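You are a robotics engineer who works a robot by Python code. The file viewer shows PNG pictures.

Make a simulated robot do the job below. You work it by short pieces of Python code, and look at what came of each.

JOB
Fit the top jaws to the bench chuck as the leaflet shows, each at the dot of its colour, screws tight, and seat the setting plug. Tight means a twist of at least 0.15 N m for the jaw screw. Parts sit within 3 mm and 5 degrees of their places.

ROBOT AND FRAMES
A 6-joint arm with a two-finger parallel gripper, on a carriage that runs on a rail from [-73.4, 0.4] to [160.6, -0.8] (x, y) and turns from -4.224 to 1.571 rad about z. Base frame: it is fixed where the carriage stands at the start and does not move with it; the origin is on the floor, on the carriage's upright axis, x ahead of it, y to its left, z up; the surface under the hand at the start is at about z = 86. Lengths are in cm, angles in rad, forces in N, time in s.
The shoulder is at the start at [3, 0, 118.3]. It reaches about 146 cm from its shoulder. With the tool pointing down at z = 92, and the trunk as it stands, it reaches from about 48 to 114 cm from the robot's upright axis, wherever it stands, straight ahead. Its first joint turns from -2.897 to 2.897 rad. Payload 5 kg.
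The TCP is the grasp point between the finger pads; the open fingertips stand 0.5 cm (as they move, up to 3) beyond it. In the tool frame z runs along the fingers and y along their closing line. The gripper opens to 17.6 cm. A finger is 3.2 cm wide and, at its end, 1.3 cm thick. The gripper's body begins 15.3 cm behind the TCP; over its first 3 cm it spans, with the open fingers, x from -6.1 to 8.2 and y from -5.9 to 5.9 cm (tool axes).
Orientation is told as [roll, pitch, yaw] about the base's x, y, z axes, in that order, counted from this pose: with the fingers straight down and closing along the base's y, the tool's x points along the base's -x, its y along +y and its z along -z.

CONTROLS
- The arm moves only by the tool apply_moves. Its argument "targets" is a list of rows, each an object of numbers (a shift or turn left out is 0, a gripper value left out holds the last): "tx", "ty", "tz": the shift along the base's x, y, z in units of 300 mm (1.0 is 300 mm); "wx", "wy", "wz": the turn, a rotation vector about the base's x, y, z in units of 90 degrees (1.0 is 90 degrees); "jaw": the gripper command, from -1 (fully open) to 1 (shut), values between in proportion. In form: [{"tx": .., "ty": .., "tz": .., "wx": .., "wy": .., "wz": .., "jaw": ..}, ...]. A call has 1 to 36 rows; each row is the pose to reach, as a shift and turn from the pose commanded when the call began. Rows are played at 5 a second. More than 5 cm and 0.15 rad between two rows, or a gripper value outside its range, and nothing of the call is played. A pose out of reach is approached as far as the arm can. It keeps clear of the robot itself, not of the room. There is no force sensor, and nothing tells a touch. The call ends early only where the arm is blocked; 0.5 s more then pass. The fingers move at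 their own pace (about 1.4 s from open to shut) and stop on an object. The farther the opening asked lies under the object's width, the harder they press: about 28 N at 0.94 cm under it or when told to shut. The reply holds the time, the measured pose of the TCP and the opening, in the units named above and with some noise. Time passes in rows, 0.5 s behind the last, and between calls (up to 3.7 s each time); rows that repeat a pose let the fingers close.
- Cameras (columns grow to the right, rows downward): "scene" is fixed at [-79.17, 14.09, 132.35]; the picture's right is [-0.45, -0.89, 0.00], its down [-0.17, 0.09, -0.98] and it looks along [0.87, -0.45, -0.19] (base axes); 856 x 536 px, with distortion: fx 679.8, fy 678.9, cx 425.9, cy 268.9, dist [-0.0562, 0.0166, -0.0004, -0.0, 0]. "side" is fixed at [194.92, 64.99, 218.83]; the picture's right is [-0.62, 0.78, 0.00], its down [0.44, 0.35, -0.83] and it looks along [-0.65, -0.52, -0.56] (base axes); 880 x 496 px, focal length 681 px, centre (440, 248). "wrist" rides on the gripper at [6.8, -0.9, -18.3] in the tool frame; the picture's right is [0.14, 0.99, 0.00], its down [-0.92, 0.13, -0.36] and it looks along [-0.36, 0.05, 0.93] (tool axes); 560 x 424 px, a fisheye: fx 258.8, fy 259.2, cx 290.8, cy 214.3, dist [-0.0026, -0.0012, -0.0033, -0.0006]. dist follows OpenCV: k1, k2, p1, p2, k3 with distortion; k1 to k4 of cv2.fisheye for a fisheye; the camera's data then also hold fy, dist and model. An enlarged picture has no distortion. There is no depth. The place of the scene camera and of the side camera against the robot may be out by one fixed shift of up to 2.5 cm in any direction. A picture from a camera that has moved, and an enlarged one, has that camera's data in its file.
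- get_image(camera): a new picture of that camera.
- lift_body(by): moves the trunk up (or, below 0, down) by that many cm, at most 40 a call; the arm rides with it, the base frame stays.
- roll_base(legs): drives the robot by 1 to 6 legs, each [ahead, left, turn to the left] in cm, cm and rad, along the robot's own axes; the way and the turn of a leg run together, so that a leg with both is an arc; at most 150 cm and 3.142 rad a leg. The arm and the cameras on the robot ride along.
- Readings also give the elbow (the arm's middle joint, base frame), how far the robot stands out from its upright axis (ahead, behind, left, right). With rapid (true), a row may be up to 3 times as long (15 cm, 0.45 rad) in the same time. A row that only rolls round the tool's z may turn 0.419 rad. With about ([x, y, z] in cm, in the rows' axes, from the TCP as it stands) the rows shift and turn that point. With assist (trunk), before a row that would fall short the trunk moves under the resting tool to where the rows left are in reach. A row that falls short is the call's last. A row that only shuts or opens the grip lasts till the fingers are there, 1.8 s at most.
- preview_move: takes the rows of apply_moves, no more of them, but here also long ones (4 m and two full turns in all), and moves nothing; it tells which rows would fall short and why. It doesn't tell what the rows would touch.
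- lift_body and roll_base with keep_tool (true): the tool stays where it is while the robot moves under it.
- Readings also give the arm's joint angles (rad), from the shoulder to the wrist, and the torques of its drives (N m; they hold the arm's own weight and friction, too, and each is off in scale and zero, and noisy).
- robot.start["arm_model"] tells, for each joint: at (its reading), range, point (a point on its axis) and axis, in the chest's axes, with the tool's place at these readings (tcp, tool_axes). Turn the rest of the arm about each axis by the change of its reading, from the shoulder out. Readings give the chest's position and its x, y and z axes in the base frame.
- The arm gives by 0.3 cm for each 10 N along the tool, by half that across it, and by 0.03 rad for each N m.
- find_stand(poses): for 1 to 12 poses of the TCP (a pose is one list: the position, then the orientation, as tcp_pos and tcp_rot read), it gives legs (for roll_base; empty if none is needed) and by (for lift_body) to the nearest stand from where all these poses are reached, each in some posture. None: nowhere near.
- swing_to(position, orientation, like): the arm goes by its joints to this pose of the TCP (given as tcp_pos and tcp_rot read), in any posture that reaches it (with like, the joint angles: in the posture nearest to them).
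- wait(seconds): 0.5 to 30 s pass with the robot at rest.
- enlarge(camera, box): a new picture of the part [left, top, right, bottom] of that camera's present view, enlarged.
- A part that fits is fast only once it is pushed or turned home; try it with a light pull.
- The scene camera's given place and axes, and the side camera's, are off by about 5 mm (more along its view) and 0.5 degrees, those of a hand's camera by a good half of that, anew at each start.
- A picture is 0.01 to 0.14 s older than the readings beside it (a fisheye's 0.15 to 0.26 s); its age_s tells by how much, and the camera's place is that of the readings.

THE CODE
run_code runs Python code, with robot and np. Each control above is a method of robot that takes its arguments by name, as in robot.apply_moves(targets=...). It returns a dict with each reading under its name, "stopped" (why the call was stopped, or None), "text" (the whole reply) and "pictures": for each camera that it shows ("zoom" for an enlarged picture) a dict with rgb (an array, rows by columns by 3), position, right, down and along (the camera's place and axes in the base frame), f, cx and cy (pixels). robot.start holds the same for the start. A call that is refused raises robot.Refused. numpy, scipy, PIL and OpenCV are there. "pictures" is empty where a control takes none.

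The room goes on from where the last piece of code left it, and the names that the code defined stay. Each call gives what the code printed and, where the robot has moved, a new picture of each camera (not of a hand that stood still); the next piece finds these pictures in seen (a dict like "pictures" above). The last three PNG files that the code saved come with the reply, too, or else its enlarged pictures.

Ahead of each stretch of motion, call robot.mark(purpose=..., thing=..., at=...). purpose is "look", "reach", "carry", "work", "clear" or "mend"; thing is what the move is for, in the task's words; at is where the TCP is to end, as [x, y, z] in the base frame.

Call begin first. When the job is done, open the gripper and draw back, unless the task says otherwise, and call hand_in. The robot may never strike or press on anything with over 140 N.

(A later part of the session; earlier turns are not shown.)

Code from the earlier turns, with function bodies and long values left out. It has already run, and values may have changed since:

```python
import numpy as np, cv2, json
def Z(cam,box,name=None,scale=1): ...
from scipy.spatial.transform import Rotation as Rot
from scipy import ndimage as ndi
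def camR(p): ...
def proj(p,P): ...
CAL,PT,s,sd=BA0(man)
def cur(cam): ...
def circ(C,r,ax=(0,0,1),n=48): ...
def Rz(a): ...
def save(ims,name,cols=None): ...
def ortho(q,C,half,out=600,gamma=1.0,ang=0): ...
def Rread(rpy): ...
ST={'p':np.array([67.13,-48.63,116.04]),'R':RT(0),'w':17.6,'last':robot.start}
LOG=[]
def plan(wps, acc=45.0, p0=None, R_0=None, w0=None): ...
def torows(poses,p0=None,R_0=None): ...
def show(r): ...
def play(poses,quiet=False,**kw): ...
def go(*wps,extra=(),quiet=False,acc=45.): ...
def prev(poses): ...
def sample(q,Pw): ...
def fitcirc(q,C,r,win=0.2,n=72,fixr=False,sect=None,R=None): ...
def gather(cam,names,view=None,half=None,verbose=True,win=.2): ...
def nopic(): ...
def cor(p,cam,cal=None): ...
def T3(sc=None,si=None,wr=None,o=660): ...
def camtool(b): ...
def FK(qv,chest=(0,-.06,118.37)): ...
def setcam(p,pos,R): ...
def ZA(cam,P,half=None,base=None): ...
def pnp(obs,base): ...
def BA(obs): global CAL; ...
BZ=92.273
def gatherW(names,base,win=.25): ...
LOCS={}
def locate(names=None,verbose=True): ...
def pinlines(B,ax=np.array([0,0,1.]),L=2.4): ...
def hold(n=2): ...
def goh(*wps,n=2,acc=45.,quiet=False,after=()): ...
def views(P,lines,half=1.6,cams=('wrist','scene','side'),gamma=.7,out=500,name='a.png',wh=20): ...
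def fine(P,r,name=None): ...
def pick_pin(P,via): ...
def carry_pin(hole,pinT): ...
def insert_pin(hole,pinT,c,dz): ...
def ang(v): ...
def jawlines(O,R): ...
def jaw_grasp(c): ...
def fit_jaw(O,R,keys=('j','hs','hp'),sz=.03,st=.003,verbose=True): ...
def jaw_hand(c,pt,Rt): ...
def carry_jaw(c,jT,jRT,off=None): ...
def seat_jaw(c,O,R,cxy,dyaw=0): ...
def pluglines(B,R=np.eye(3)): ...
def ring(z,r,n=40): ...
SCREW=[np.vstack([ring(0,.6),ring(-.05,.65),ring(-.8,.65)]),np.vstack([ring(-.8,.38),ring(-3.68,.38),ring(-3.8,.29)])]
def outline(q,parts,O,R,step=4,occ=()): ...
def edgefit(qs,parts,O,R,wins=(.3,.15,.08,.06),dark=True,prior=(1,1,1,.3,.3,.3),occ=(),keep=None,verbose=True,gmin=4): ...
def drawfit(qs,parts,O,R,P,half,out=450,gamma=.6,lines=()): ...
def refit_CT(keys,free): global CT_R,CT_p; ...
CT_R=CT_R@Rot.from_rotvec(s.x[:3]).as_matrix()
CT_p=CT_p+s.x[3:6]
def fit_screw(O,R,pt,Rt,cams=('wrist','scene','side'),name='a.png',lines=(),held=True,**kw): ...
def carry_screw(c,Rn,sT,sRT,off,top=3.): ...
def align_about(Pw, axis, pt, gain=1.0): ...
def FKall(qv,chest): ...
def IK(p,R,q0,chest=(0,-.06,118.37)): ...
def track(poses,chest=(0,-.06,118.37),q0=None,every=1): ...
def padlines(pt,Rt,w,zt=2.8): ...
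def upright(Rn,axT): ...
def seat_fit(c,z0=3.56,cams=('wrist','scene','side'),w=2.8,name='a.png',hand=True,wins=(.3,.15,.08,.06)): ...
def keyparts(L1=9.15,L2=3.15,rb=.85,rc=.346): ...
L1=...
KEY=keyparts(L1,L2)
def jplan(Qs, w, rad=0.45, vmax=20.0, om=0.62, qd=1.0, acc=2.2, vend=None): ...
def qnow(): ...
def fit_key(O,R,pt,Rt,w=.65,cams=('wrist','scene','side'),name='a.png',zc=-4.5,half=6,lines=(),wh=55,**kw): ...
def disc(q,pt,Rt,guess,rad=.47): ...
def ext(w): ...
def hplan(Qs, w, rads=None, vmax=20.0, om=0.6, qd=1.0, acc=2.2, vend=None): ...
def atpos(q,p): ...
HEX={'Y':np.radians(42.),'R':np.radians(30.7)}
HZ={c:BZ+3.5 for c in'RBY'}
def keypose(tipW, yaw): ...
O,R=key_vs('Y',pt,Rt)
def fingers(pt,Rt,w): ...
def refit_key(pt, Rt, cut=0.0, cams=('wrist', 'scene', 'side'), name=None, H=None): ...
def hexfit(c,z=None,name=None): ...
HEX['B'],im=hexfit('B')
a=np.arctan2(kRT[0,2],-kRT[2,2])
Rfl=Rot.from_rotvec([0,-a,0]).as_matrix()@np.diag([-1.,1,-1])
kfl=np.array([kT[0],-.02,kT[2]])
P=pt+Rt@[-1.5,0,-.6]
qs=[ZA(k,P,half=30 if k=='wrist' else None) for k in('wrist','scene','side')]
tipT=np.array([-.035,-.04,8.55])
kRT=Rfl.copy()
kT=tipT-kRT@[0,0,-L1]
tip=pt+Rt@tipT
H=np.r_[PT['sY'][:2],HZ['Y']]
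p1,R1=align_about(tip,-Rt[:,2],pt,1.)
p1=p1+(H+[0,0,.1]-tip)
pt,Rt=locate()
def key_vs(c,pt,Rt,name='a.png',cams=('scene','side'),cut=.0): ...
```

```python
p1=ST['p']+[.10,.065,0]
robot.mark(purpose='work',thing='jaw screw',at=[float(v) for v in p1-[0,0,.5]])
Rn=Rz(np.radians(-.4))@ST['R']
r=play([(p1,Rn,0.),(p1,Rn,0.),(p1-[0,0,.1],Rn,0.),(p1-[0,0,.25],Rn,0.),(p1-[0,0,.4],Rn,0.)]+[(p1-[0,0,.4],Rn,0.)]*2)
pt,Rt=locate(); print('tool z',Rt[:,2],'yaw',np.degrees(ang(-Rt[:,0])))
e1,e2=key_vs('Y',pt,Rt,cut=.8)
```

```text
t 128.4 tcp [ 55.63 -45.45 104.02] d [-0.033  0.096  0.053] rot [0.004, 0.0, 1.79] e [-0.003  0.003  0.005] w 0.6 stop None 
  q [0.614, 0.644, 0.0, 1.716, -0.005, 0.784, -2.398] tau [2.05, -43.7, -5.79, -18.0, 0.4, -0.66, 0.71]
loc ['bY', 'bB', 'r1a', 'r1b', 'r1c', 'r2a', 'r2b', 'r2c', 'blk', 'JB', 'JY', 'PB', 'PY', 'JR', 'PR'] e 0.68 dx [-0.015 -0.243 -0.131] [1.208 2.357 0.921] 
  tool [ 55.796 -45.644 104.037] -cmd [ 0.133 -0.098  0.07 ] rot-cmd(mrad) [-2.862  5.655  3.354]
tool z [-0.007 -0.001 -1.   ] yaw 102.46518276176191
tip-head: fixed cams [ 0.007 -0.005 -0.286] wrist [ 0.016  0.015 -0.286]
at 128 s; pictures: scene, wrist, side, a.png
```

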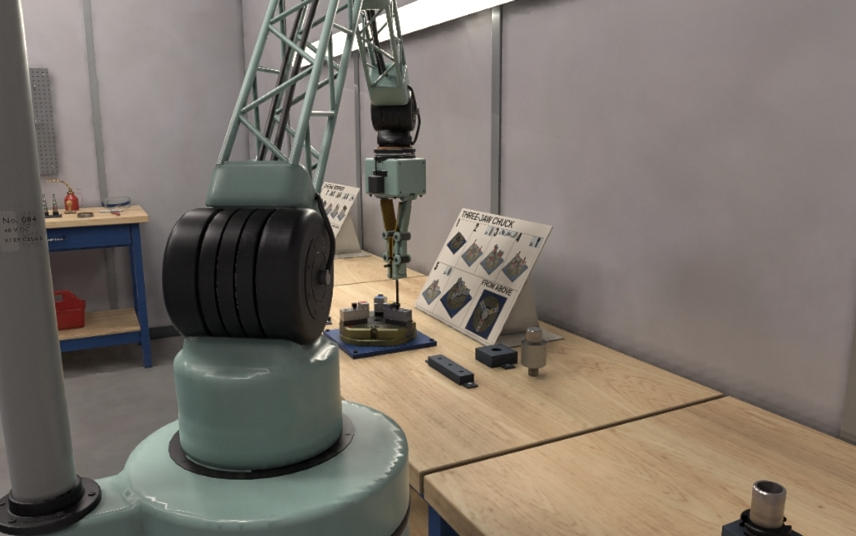

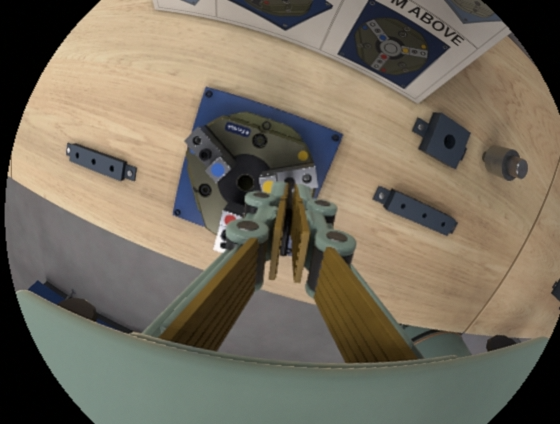

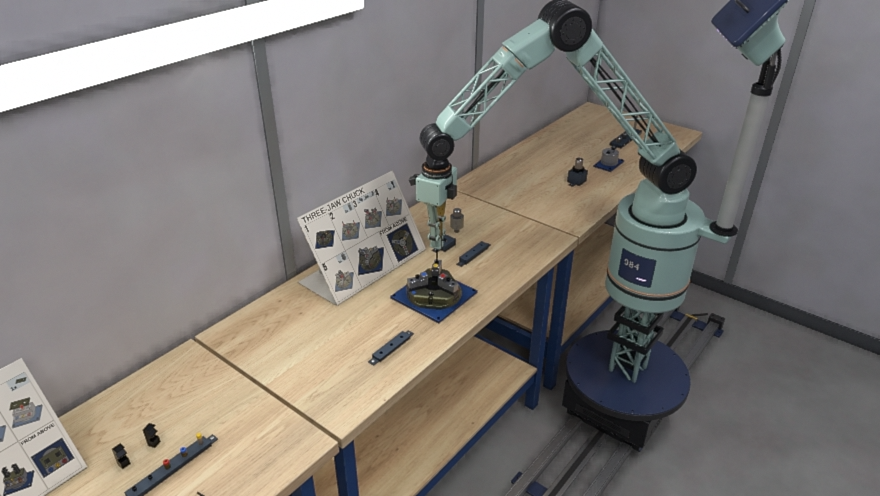

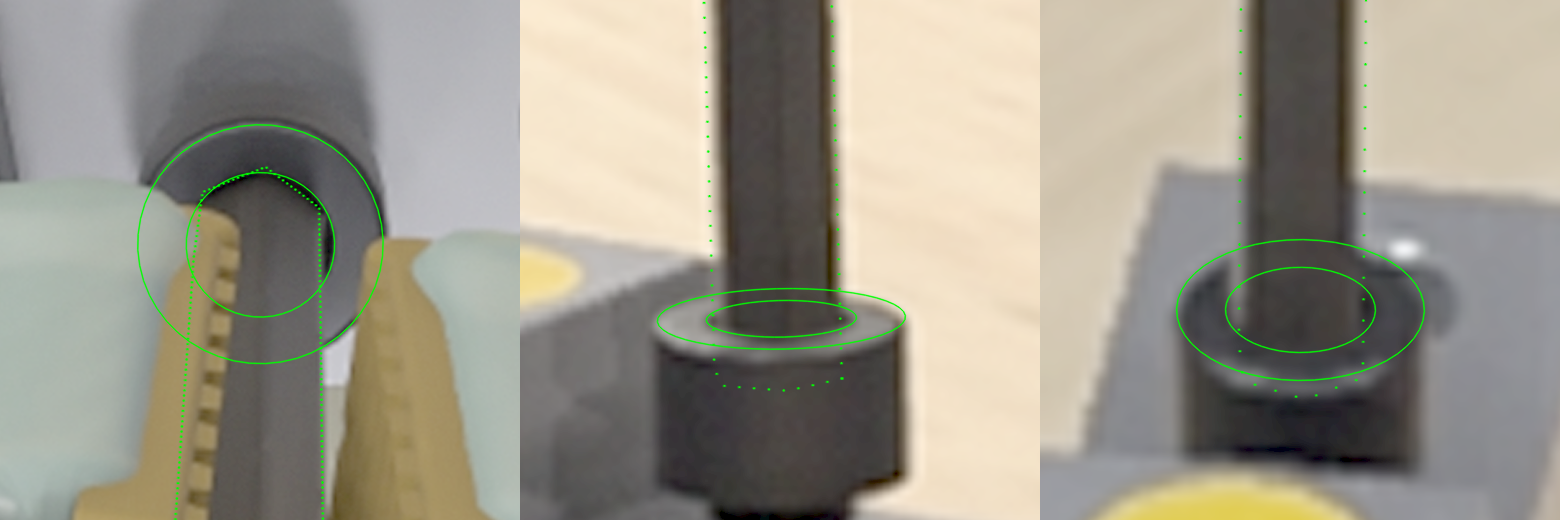

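```python
def rollrows(p,Rs,total,w=0.,step=.41,ramp=(.14,.28)):
    s=np.sign(total); a=abs(total); rs=sum(ramp)
    if a>2*rs+step: n=int(np.ceil((a-2*rs)/step)); inc=list(ramp)+[(a-2*rs)/n]*n+list(ramp[::-1])
    else: n=max(1,int(np.ceil(a/.2))); inc=[a/n]*n
    return [(np.array(p),Rs@Rz(s*t),w) for t in np.cumsum(inc)]
def state(c,verbose=True):
    pt,Rt=locate(verbose=False); tip=pt+Rt@tipT; r=ST['last']
    print('tip xy',(tip-PT['s'+c])[:2],'tip z over base %.3f'%(tip[2]-BZ),'give %.3f'%(pt[2]-ST['p'][2]-.07),'yaw %.1f cmd %.1f'%(np.degrees(ang(-Rt[:,0])),np.degrees(ang(-ST['R'][:,0]))),'w',r['grip_width'],'q7',r['joint angles'][6],'tau7',r['joint torques'][6],'nfeat',len(LOCS[len(LOG)]['ob']))
    return pt,Rt
def headz(c,z0,name=None,cams=('scene','side')):
    O=np.r_[PT['s'+c][:2],z0]; qs=[ZA(k,O-[0,0,.4]) for k in cams]
    O2,R=edgefit(qs,SCREW,O,np.eye(3),wins=(.15,.08,.06),prior=(.02,.02,1,1e-3,1e-3,1e-3),keep=lambda q,s:s[0][2]>-.85 and (s[0][2]<-.7 or np.abs(s[2][0])>.25),verbose=False)
    if name: save(drawfit(qs,SCREW,O2,R,O-[0,0,.4],1.5,out=520,gamma=.5),name)
    return O2[2]-BZ-3.0
PS=ST['p'].copy(); RS=ST['R'].copy(); p1=PS-[0,0,.38]
ps=[(PS-[0,0,.2],RS,0.),(p1,RS,0.)]+rollrows(p1,RS,np.radians(302))
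r=play(ps+[ps[-1]]); pt,Rt=state('Y'); print('gap',headz('Y',BZ+3.4,'a.png'))
```

```text
t 132.9 tcp [ 55.63 -45.64 103.72] d [-0.033 -0.094  0.133] rot [0.003, -0.001, 2.798] e [-0.005  0.001  0.001] w 0.6 stop None 
  q [0.614, 0.648, 0.0, 1.717, -0.005, 0.778, 2.875] tau [2.87, -40.08, -5.38, -13.96, 0.34, -0.59, 0.59]
tip xy [ 0.014 -0.01 ] tip z over base 2.911 give 0.077 yaw 163.5 cmd 160.3 w 0.6 q7 2.875 tau7 0.59 nfeat 4
gap 0.395834146543649
at 133 s; pictures: scene, wrist, side, a.png
```

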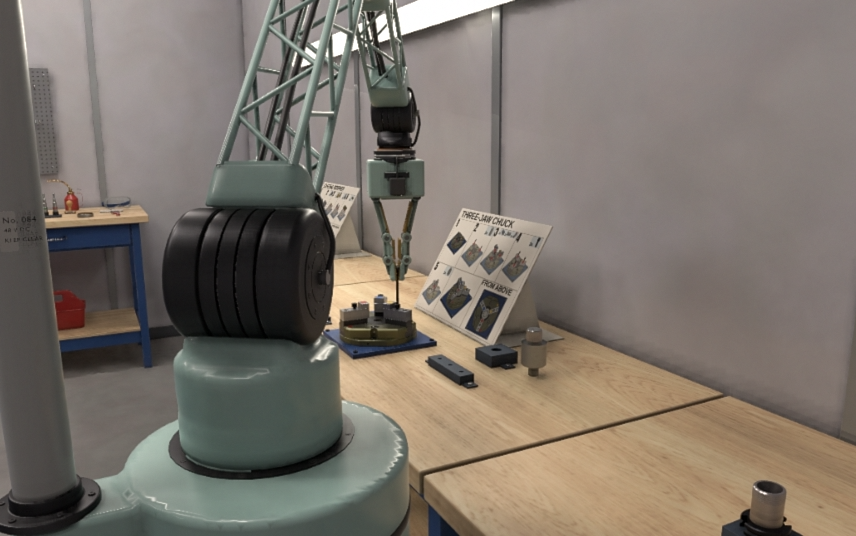

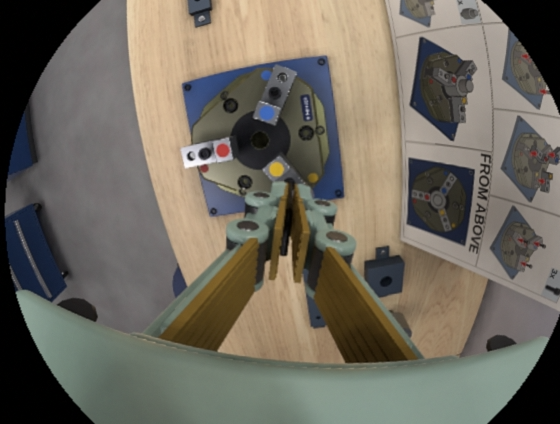

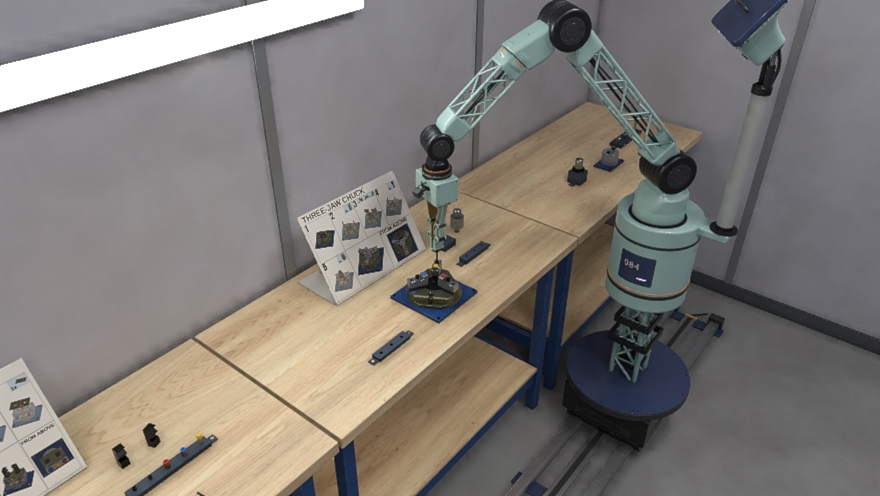

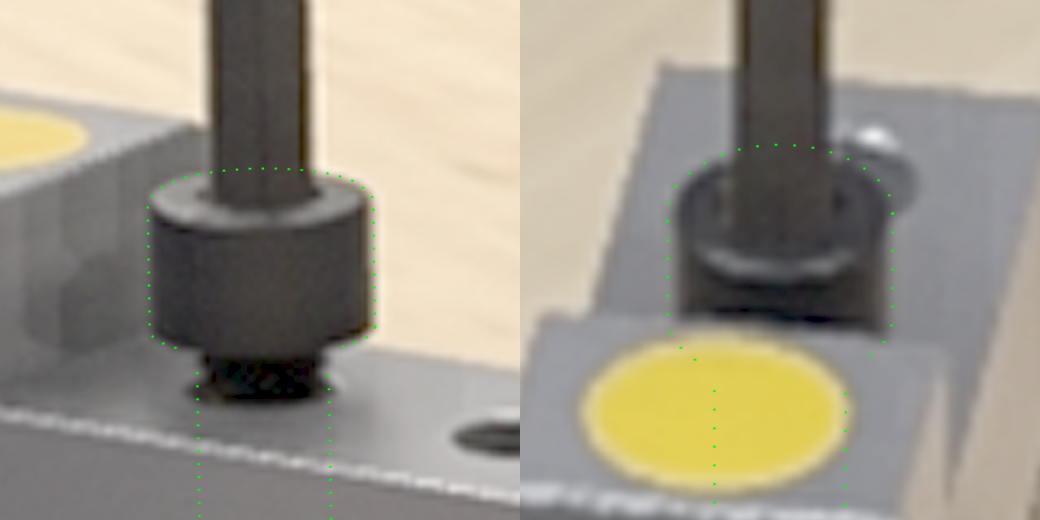

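```python
Re=ST['R'].copy(); p1=ST['p'].copy(); up=p1+[0,0,.85]
ps=[(p1+[0,0,.35],Re,0.),(up,Re,0.)]+rollrows(up,Re,-np.radians(302))
Rs_=ps[-1][1]
ps+=[(up-[0,0,.15],Rs_,0.),(up-[0,0,.4],Rs_,0.),(up-[0,0,.7],Rs_,0.),(p1-[0,0,.1],Rs_,0.)]
r=play(ps+[ps[-1]]); pt,Rt=state('Y'); HZ['Y']=BZ+3.396; key_vs('Y',pt,Rt,cut=.8)
```

```text
t 138.0 tcp [ 55.59 -45.65 103.72] d [-0.073 -0.104  0.233] rot [0.002, 0.001, 1.781] e [-0.003  0.001 -0.004] w 0.6 stop None 
  q [0.614, 0.648, 0.0, 1.717, -0.003, 0.778, -2.393] tau [4.8, -41.46, -2.75, -17.22, 0.25, -0.22, 1.07]
tip xy [0.012 0.012] tip z over base 2.889 give 0.155 yaw 102.0 cmd 102.3 w 0.6 q7 -2.393 tau7 1.07 nfeat 13
tip-head: fixed cams [-0.016 -0.005 -0.507] wrist [ 0.012  0.012 -0.507]
at 138 s; pictures: scene, wrist, side, a.png
```

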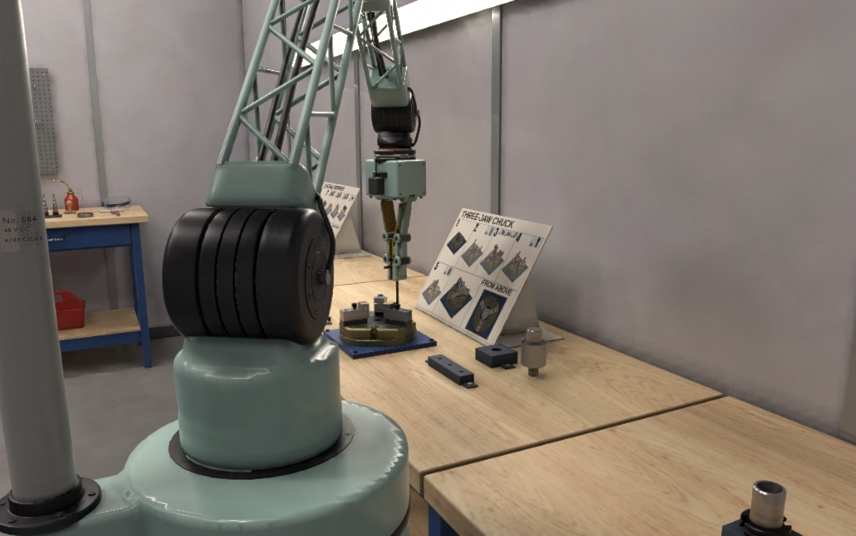

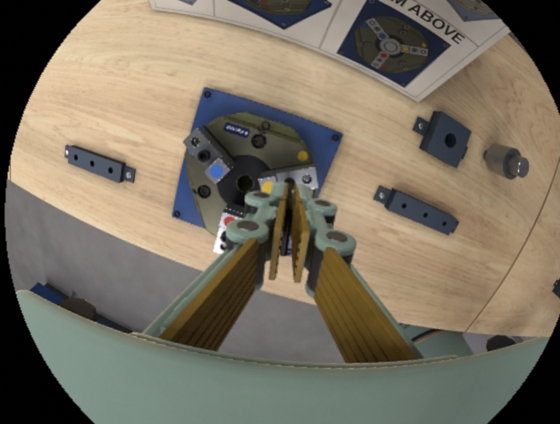

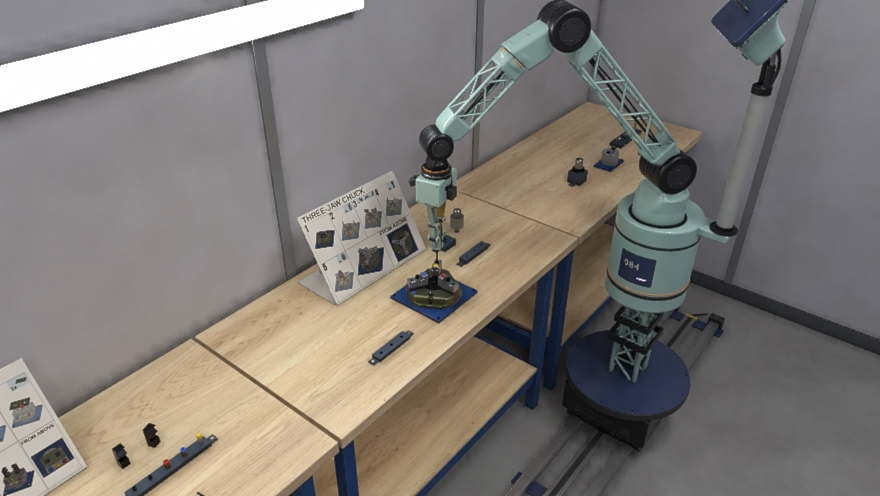

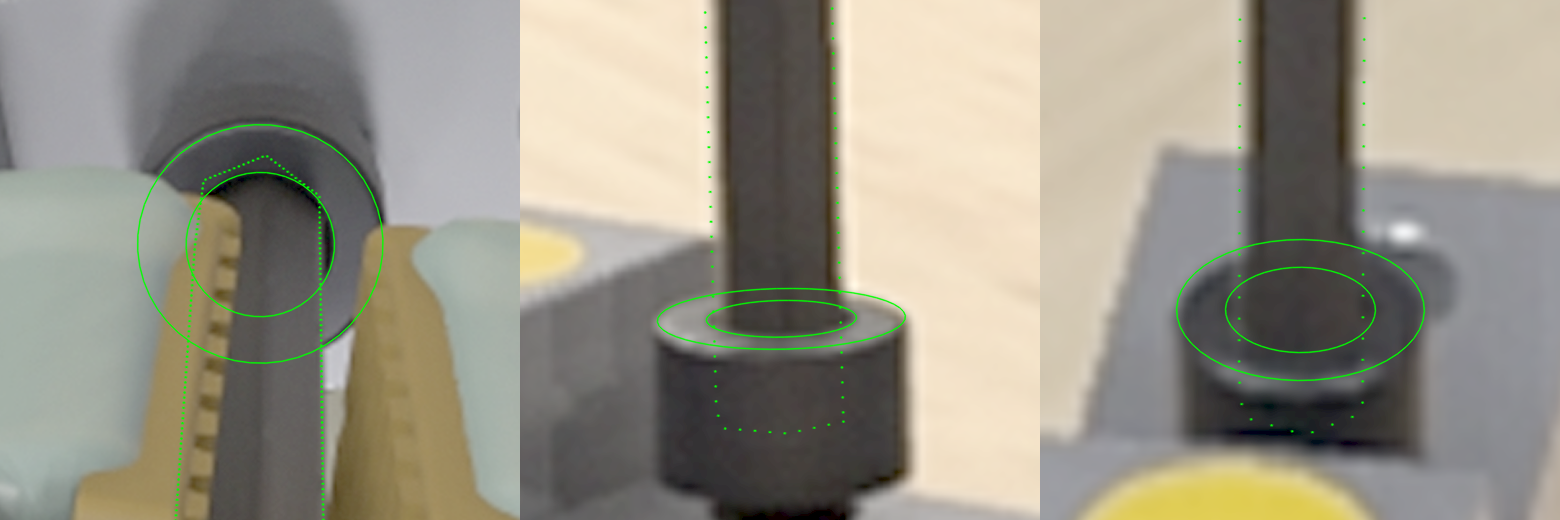

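```python
def cycle(c,deg=302,nxt=302):
    p1=ST['p'].copy(); Rs=ST['R'].copy(); dz=.125*(deg-2)/360
    ps=rollrows(p1,Rs,np.radians(deg)); Re=ps[-1][1]; up=p1+[0,0,.85]
    ps+=[(p1+[0,0,.35],Re,0.),(up,Re,0.)]+rollrows(up,Re,-np.radians(nxt)); Rs_=ps[-1][1]
    ps+=[(up-[0,0,.2],Rs_,0.),(up-[0,0,.5],Rs_,0.),(p1-[0,0,dz-.05],Rs_,0.),(p1-[0,0,dz],Rs_,0.)]
    r=play(ps,quiet=True); pt,Rt=state(c)
    return (pt+Rt@tipT)[2]-BZ,r
zt=2.889
for i in range(3):
    z,r=cycle('Y'); zt-=.104; g=headz('Y',BZ+zt+.5,'a.png'); print('gap %.3f'%g,'expected tip %.3f'%zt,r['stopped'])
    if abs(z-zt)>.12 or r['stopped'] or abs(r['grip_width']-.6)>.08: break
```

```text
tip xy [0.062 0.066] tip z over base 3.258 give 0.628 yaw 102.1 cmd 102.3 w 0.6 q7 -2.395 tau7 0.69 nfeat 13
gap 0.294 expected tip 2.785 None
at 147 s; pictures: scene, wrist, side, a.png
```

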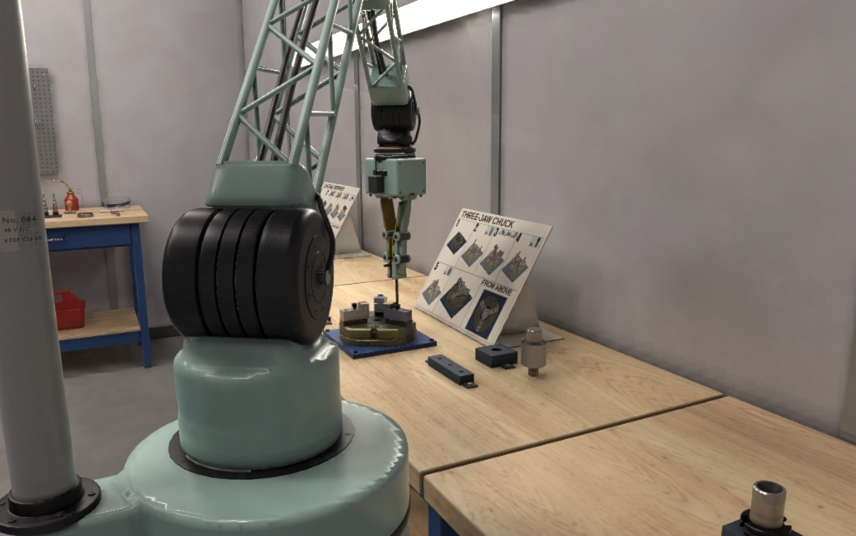

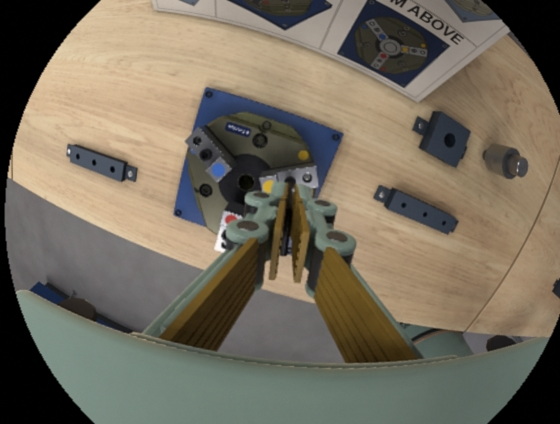

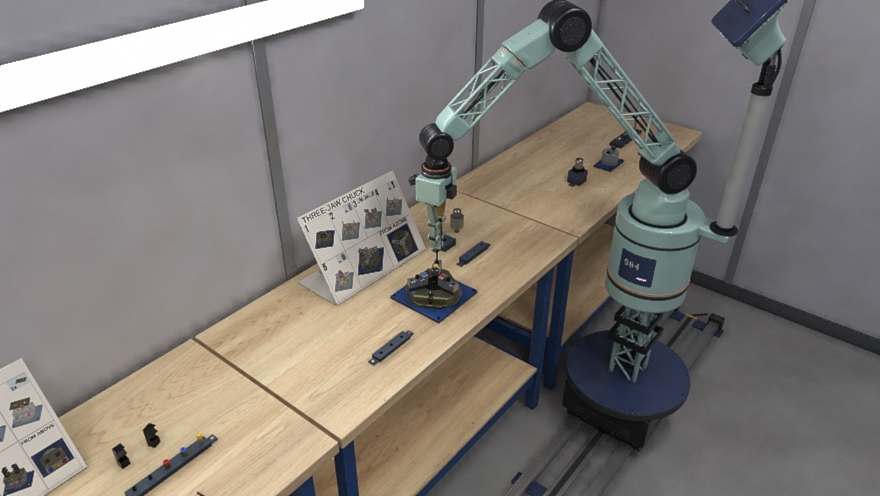

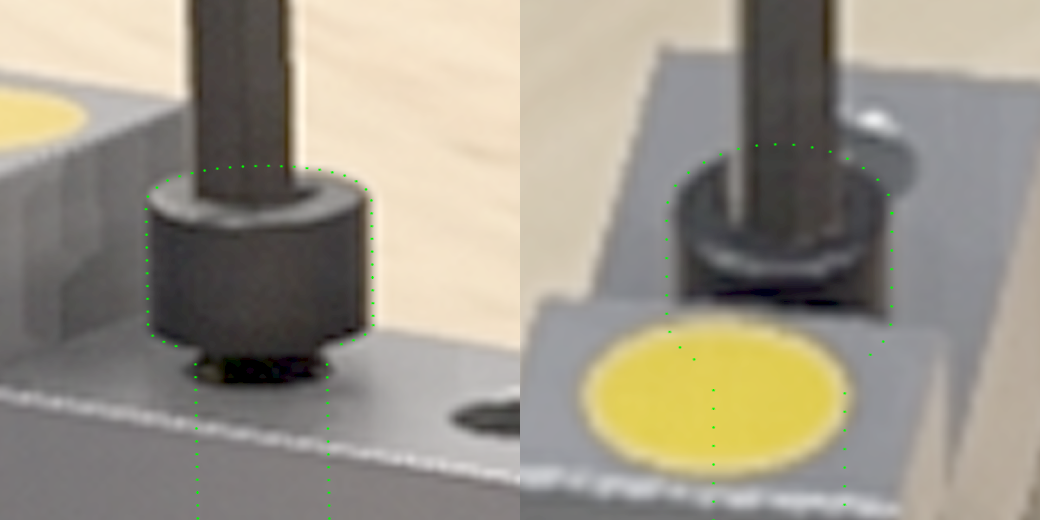

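```python
p1=ST['p']+[-.06,-.065,0]; Rs=ST['R']
robot.mark(purpose='mend',thing='jaw screw',at=[float(v) for v in p1])
ps=[(ST['p']+[0,0,.4],Rs,0.),(p1+[0,0,.72],Rs,0.),(p1+[0,0,.72],Rs,0.),(p1+[0,0,.55],Rs,0.),(p1+[0,0,.3],Rs,0.),(p1+[0,0,.05],Rs,0.),(p1,Rs,0.)]
r=play(ps); pt,Rt=state('Y'); HZ['Y']=BZ+3.294; key_vs('Y',pt,Rt,cut=.8)
```

```text
t 148.2 tcp [ 55.6  -45.59 104.11] d [-0.003  0.021  0.727] rot [0.004, -0.001, 1.781] e [-0.002  0.003 -0.004] w 0.6 stop None 
  q [0.616, 0.646, 0.0, 1.712, -0.003, 0.789, -2.395] tau [4.28, -36.4, -3.9, -10.07, -0.04, -1.05, 0.97]
tip xy [-0.059  0.01 ] tip z over base 3.249 give 0.619 yaw 102.0 cmd 102.3 w 0.6 q7 -2.395 tau7 0.97 nfeat 14
tip-head: fixed cams [-0.083  0.024 -0.045] wrist [-0.059  0.01  -0.045]
at 148 s; pictures: scene, wrist, side, a.png
```

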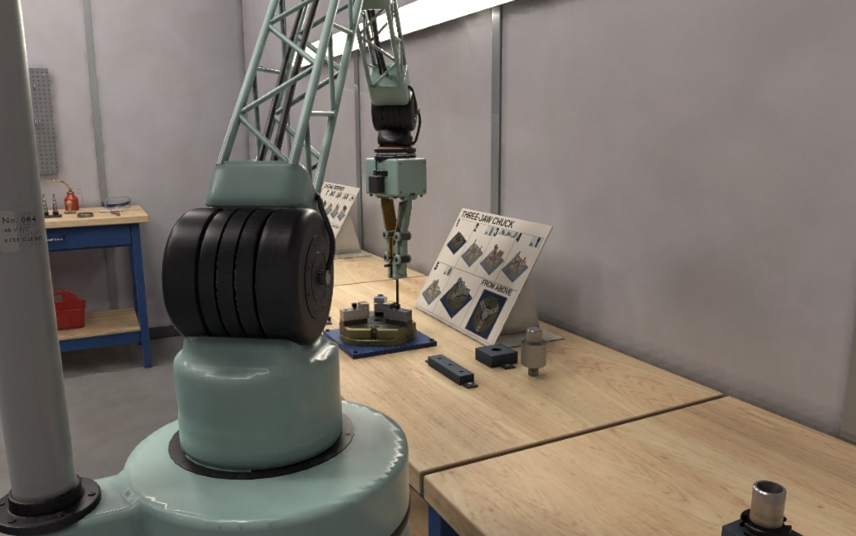

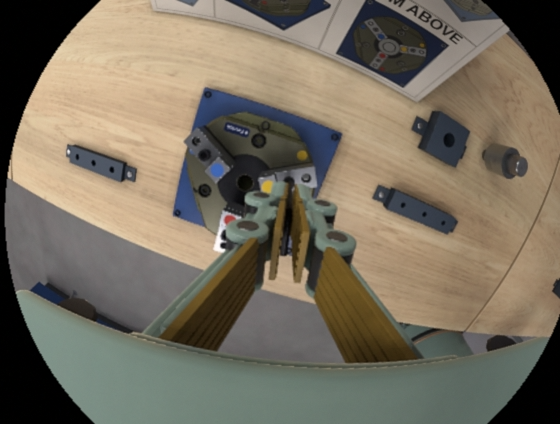

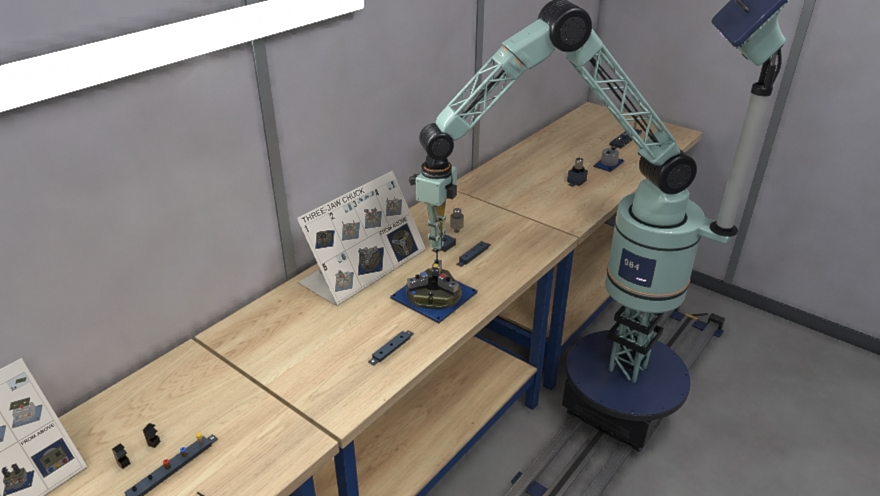

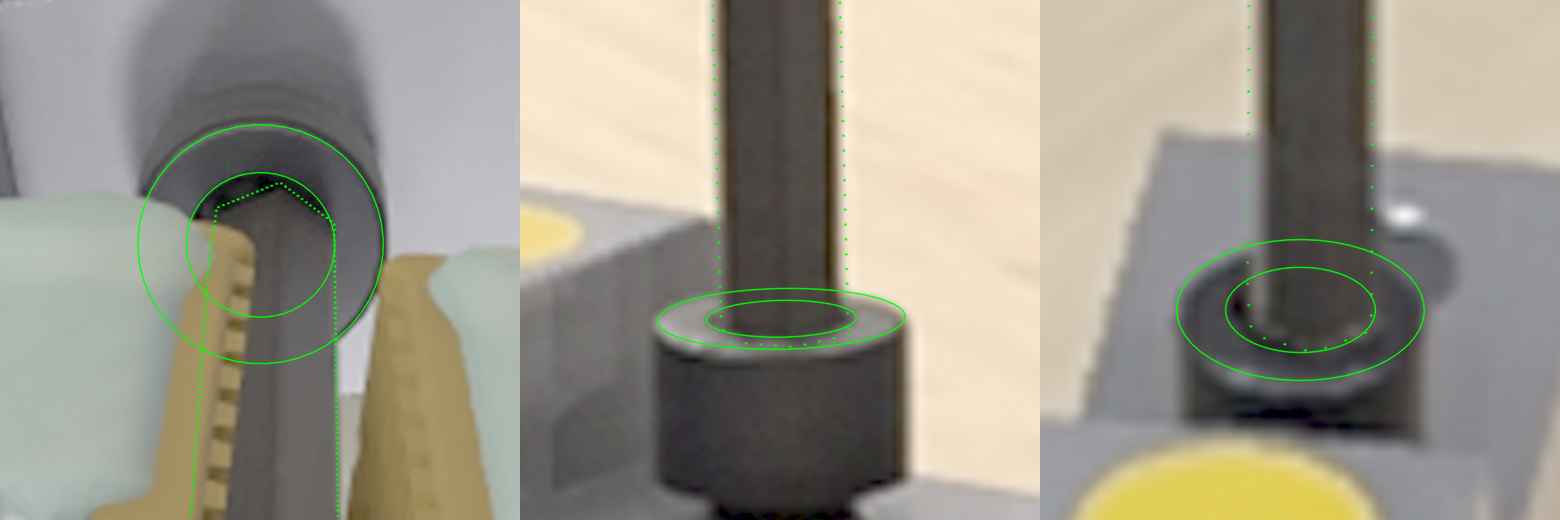

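```python
p1=ST['p']+[.04,0,0]; Rs=ST['R']; d=np.radians
ps=[(p1+[0,0,.45],Rs,0.),(p1+[0.03,-.02,.45],Rs@Rz(d(-6)),0.),(p1+[0.02,-.02,.42],Rs@Rz(d(-9)),0.),(p1+[0,0,.36],Rs@Rz(d(-3)),0.),(p1+[0,0,.2],Rs,0.),(p1+[0,0,.03],Rs,0.),(p1,Rs,0.)]
r=play(ps); pt,Rt=state('Y'); key_vs('Y',pt,Rt,cut=.8)
```

```text
t 149.8 tcp [ 55.66 -45.7  103.5 ] d [ 0.017 -0.089  0.117] rot [0.005, -0.007, 1.788] e [0.004 0.005 0.003] w 0.6 stop None 
  q [0.618, 0.653, 0.0, 1.71, 0.002, 0.785, -2.407] tau [2.5, -42.77, -3.53, -14.31, -0.04, -0.56, 1.16]
tip xy [ 0.026 -0.009] tip z over base 2.789 give 0.159 yaw 102.6 cmd 102.3 w 0.6 q7 -2.407 tau7 1.16 nfeat 14
tip-head: fixed cams [-0.008 -0.007 -0.505] wrist [ 0.026 -0.009 -0.505]
at 150 s; pictures: scene, wrist, side, a.png
```

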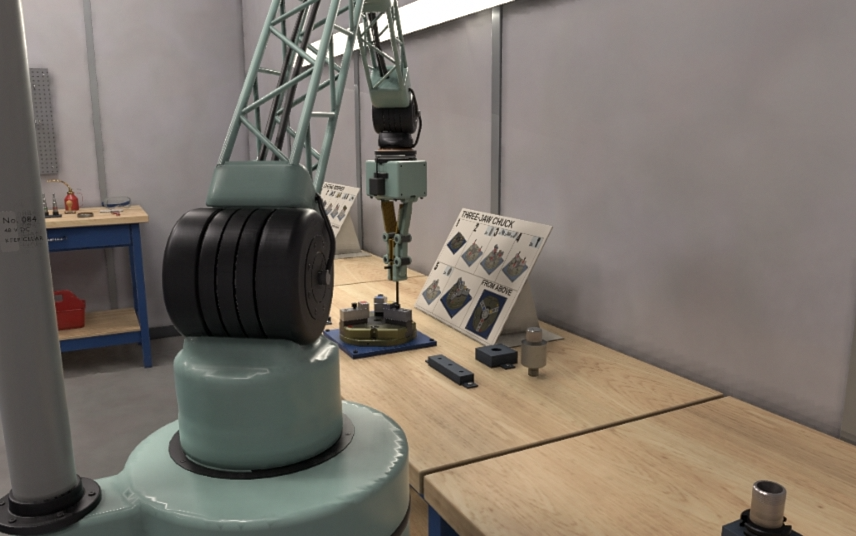

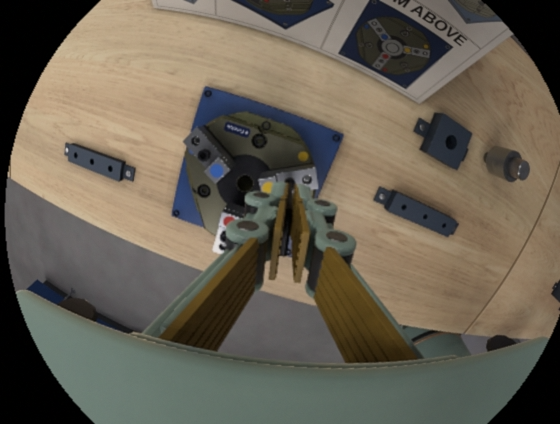

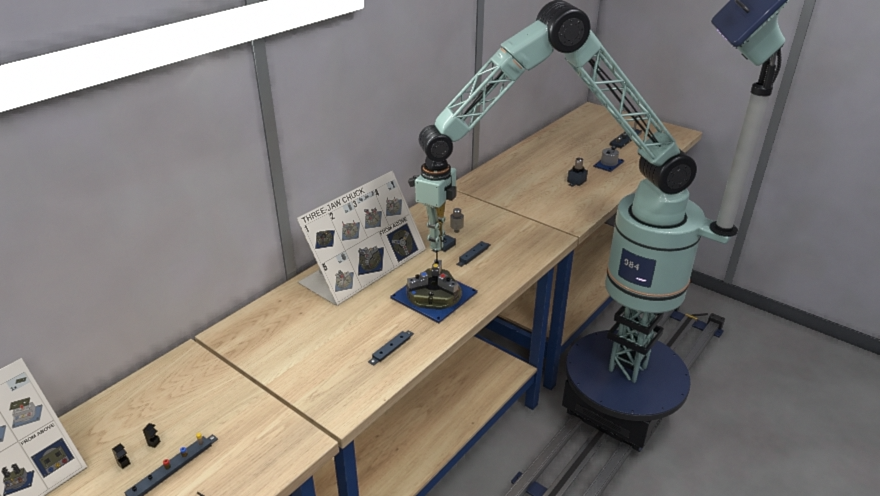

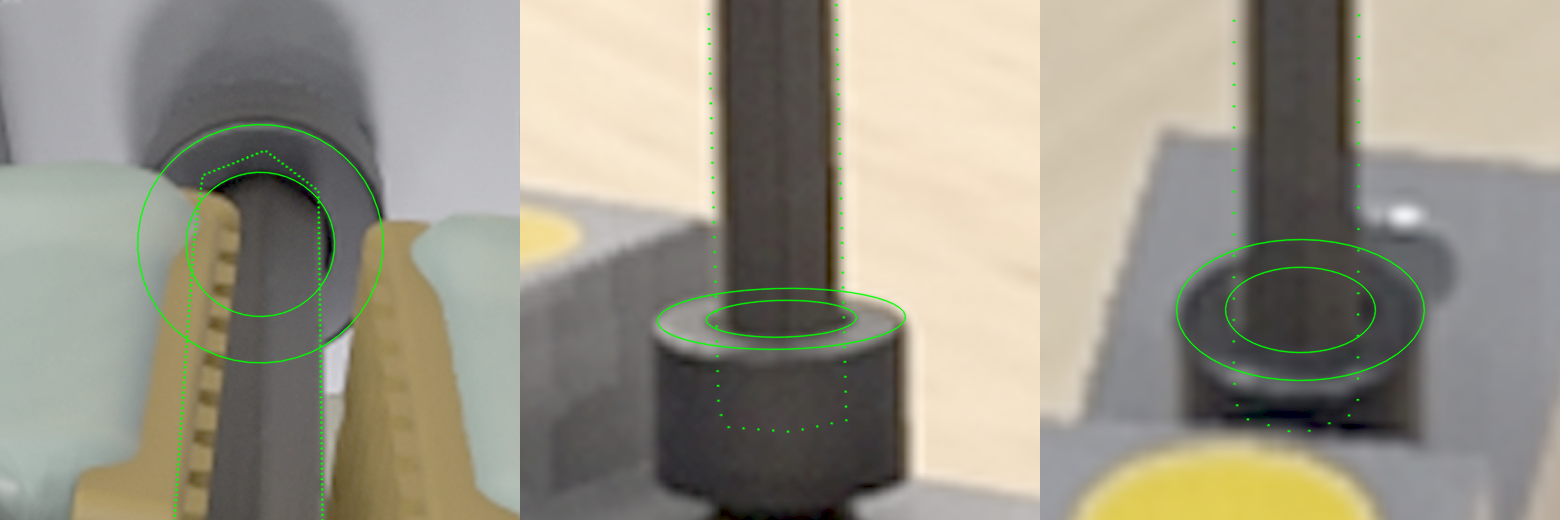

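```python
def roll2(p,Rs,total): return rollrows(p,Rs,total,step=.415,ramp=(.2,))
def entry(pb,Rs):
    # pb: command with the key pressed on the socket's bottom; the rim is 0.65 higher
    return [(pb+[0,0,z],Rs@Rz(-d(a)),0.) for z,a in((.72,-4),(.55,1),(.47,7),(.38,4),(.15,0),(0,0))]
def cycle(c,deg=302,nxt=302):
    p1=ST['p'].copy(); Rs=ST['R'].copy(); dz=.125*(deg-2)/360
    ps=roll2(p1,Rs,d(deg)); Re=ps[-1][1]; up=p1+[0,0,.8]
    ps+=[(p1+[0,0,.4],Re,0.),(up,Re,0.)]+roll2(up,Re,-d(nxt-8))
    ps+=entry(p1-[0,0,dz],Re@Rz(-d(nxt)))
    r=play(ps,quiet=True); pt,Rt=state(c)
    return pt+Rt@tipT-PT['s'+c],r
def retry(c,e):
    p1=ST['p']-np.r_[e[:2],0]*.4; Rs=ST['R']; k=-np.r_[e[:2],0]*.6
    ps=[(p1+[0,0,.45],Rs,0.),(p1+k+[0,0,.48],Rs@Rz(d(-6)),0.),(p1+k+[0,0,.46],Rs@Rz(d(-9)),0.),(p1+k+[0,0,.44],Rs@Rz(d(-2)),0.),(p1+k+[0,0,.4],Rs@Rz(d(4)),0.),(p1+[0,0,.2],Rs,0.),(p1,Rs,0.)]
    r=play(ps,quiet=True); pt,Rt=state(c); return pt+Rt@tipT-PT['s'+c],r
def run_cycles(c,zt,n):
    for i in range(n):
        robot.mark(purpose='work',thing='jaw screw',at=[float(v) for v in ST['p']])
        e,r=cycle(c); zt-=.104
        if e[2]-zt>.3 and not r['stopped']:
            print('  not in; twisting in'); robot.mark(purpose='mend',thing='jaw screw',at=[float(v) for v in ST['p']]); e,r=retry(c,e)
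        g=headz(c,BZ+zt+.5,'a.png'); print('gap %.3f'%g,'expected tip %.3f'%zt,r['stopped'])
        if abs(e[2]-zt)>.15 or r['stopped'] or abs(r['grip_width']-.6)>.08: print('HALT'); break
    return zt
zt=run_cycles('Y',2.789,2)
```

```text
tip xy [0.007 0.017] tip z over base 2.637 give 0.111 yaw 102.9 cmd 102.3 w 0.6 q7 -2.403 tau7 0.84 nfeat 10
gap 0.187 expected tip 2.685 None
tip xy [ 0.027 -0.013] tip z over base 2.537 give 0.115 yaw 102.2 cmd 102.3 w 0.6 q7 -2.402 tau7 0.54 nfeat 13
gap 0.088 expected tip 2.581 None
at 168 s; pictures: scene, wrist, side, a.png
```

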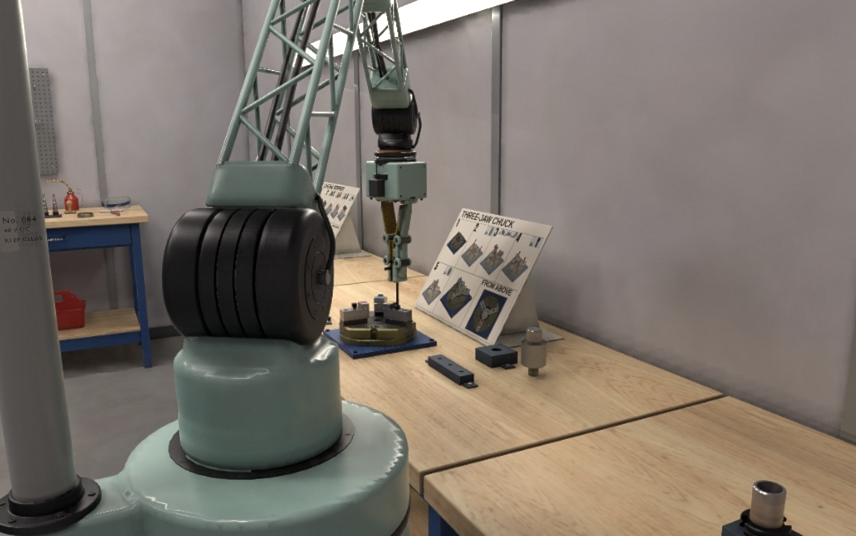

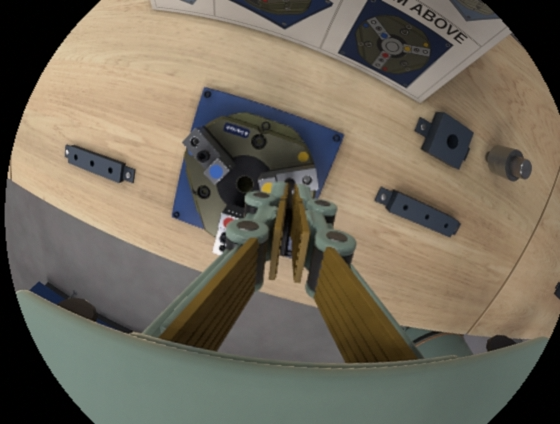

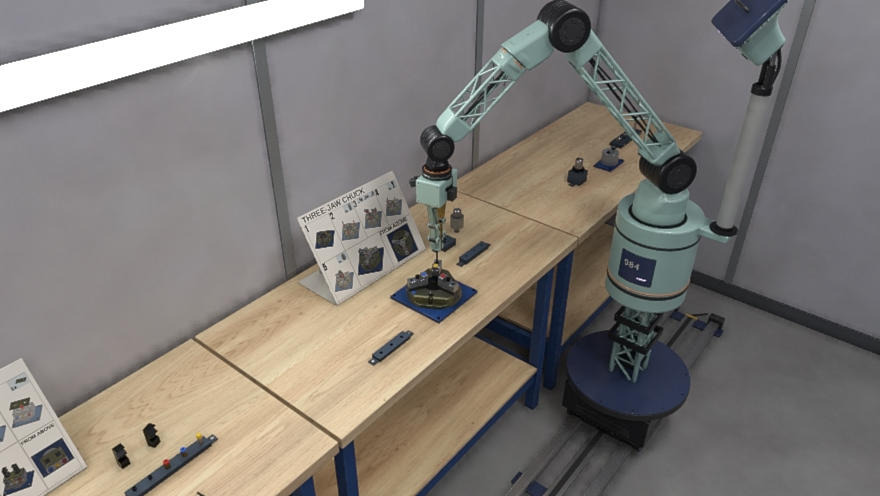

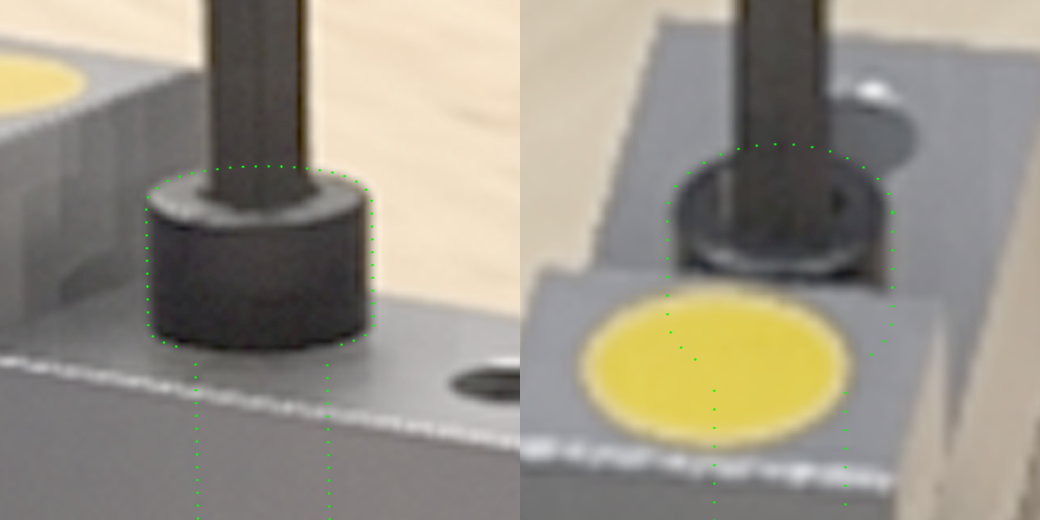

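```python
def legimg():
    b=cur('wrist'); pos=CT_p; Rc=CT_R   # the camera in the tool's frame
    u,v=proj(setcam(b,pos,Rc),[-2.,0,-.6])[0]; z=Z('wrist',[int(u-25),int(v-25),int(u+25),int(v+25)]); q=setcam(z,pos,Rc)
    ys=np.linspace(-1.2,1.2,241); xs=np.linspace(-3.6,-.4,321); X,Y=np.meshgrid(xs,ys,indexing='ij')
    v,_=sample(q,np.stack([X,Y,np.full_like(X,-.93)],-1)); return (255*(np.clip(v,0,255)/255)**.5).astype(np.uint8)
LEG0=legimg()
def twist(im):
    a=LEG0[45:95,100:140].astype(np.float32).mean(2); b=im[40:100].astype(np.float32).mean(2)
    m=cv2.matchTemplate(b,a,cv2.TM_CCOEFF_NORMED); i,j=np.unravel_index(m.argmax(),m.shape); return np.degrees((j-100)*.01/2.8),float(m.max())
TW=[LEG0]
def turn(c,deg,slow=False,nh=1):
    p=ST['p'].copy(); ps=rollrows(p,ST['R'],d(deg),step=.415) if not slow else [(p,ST['R']@Rz(d(t)),0.) for t in np.linspace(0,deg,int(np.ceil(abs(deg)/6))+1)[1:]]
    r=play(ps+[ps[-1]]*nh,quiet=True); im=legimg(); TW.append(im); tw=twist(im)
    e=Rot.from_matrix(Rread(r['tcp_rot'])@ST['R'].T).as_rotvec()[2]
    print('turn %d: w'%deg,r['grip_width'],'tau7',r['joint torques'][6],'q7',r['joint angles'][6],'lag mrad %.1f'%(e*1000),'twist %.1f (%.2f)'%tw,r['stopped'])
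    return r,tw[0]
robot.mark(purpose='work',thing='jaw screw',at=[float(v) for v in ST['p']])
tot=205; r,tw=turn('Y',205)
while abs(tw)<1.5 and r['grip_width']<.66 and tot<290 and not r['stopped']:
    r,tw=turn('Y',15,slow=True); tot+=15
print(tot,'gap',headz('Y',BZ+3.02,'b.png')); save(TW,'a.png')
```

```text
turn 205: w 0.6 tau7 0.85 q7 1.176 lag mrad 0.9 twist -6.3 (0.95) None
205 gap 0.02567445424895709
at 171 s; pictures: scene, wrist, side, b.png, a.png
```

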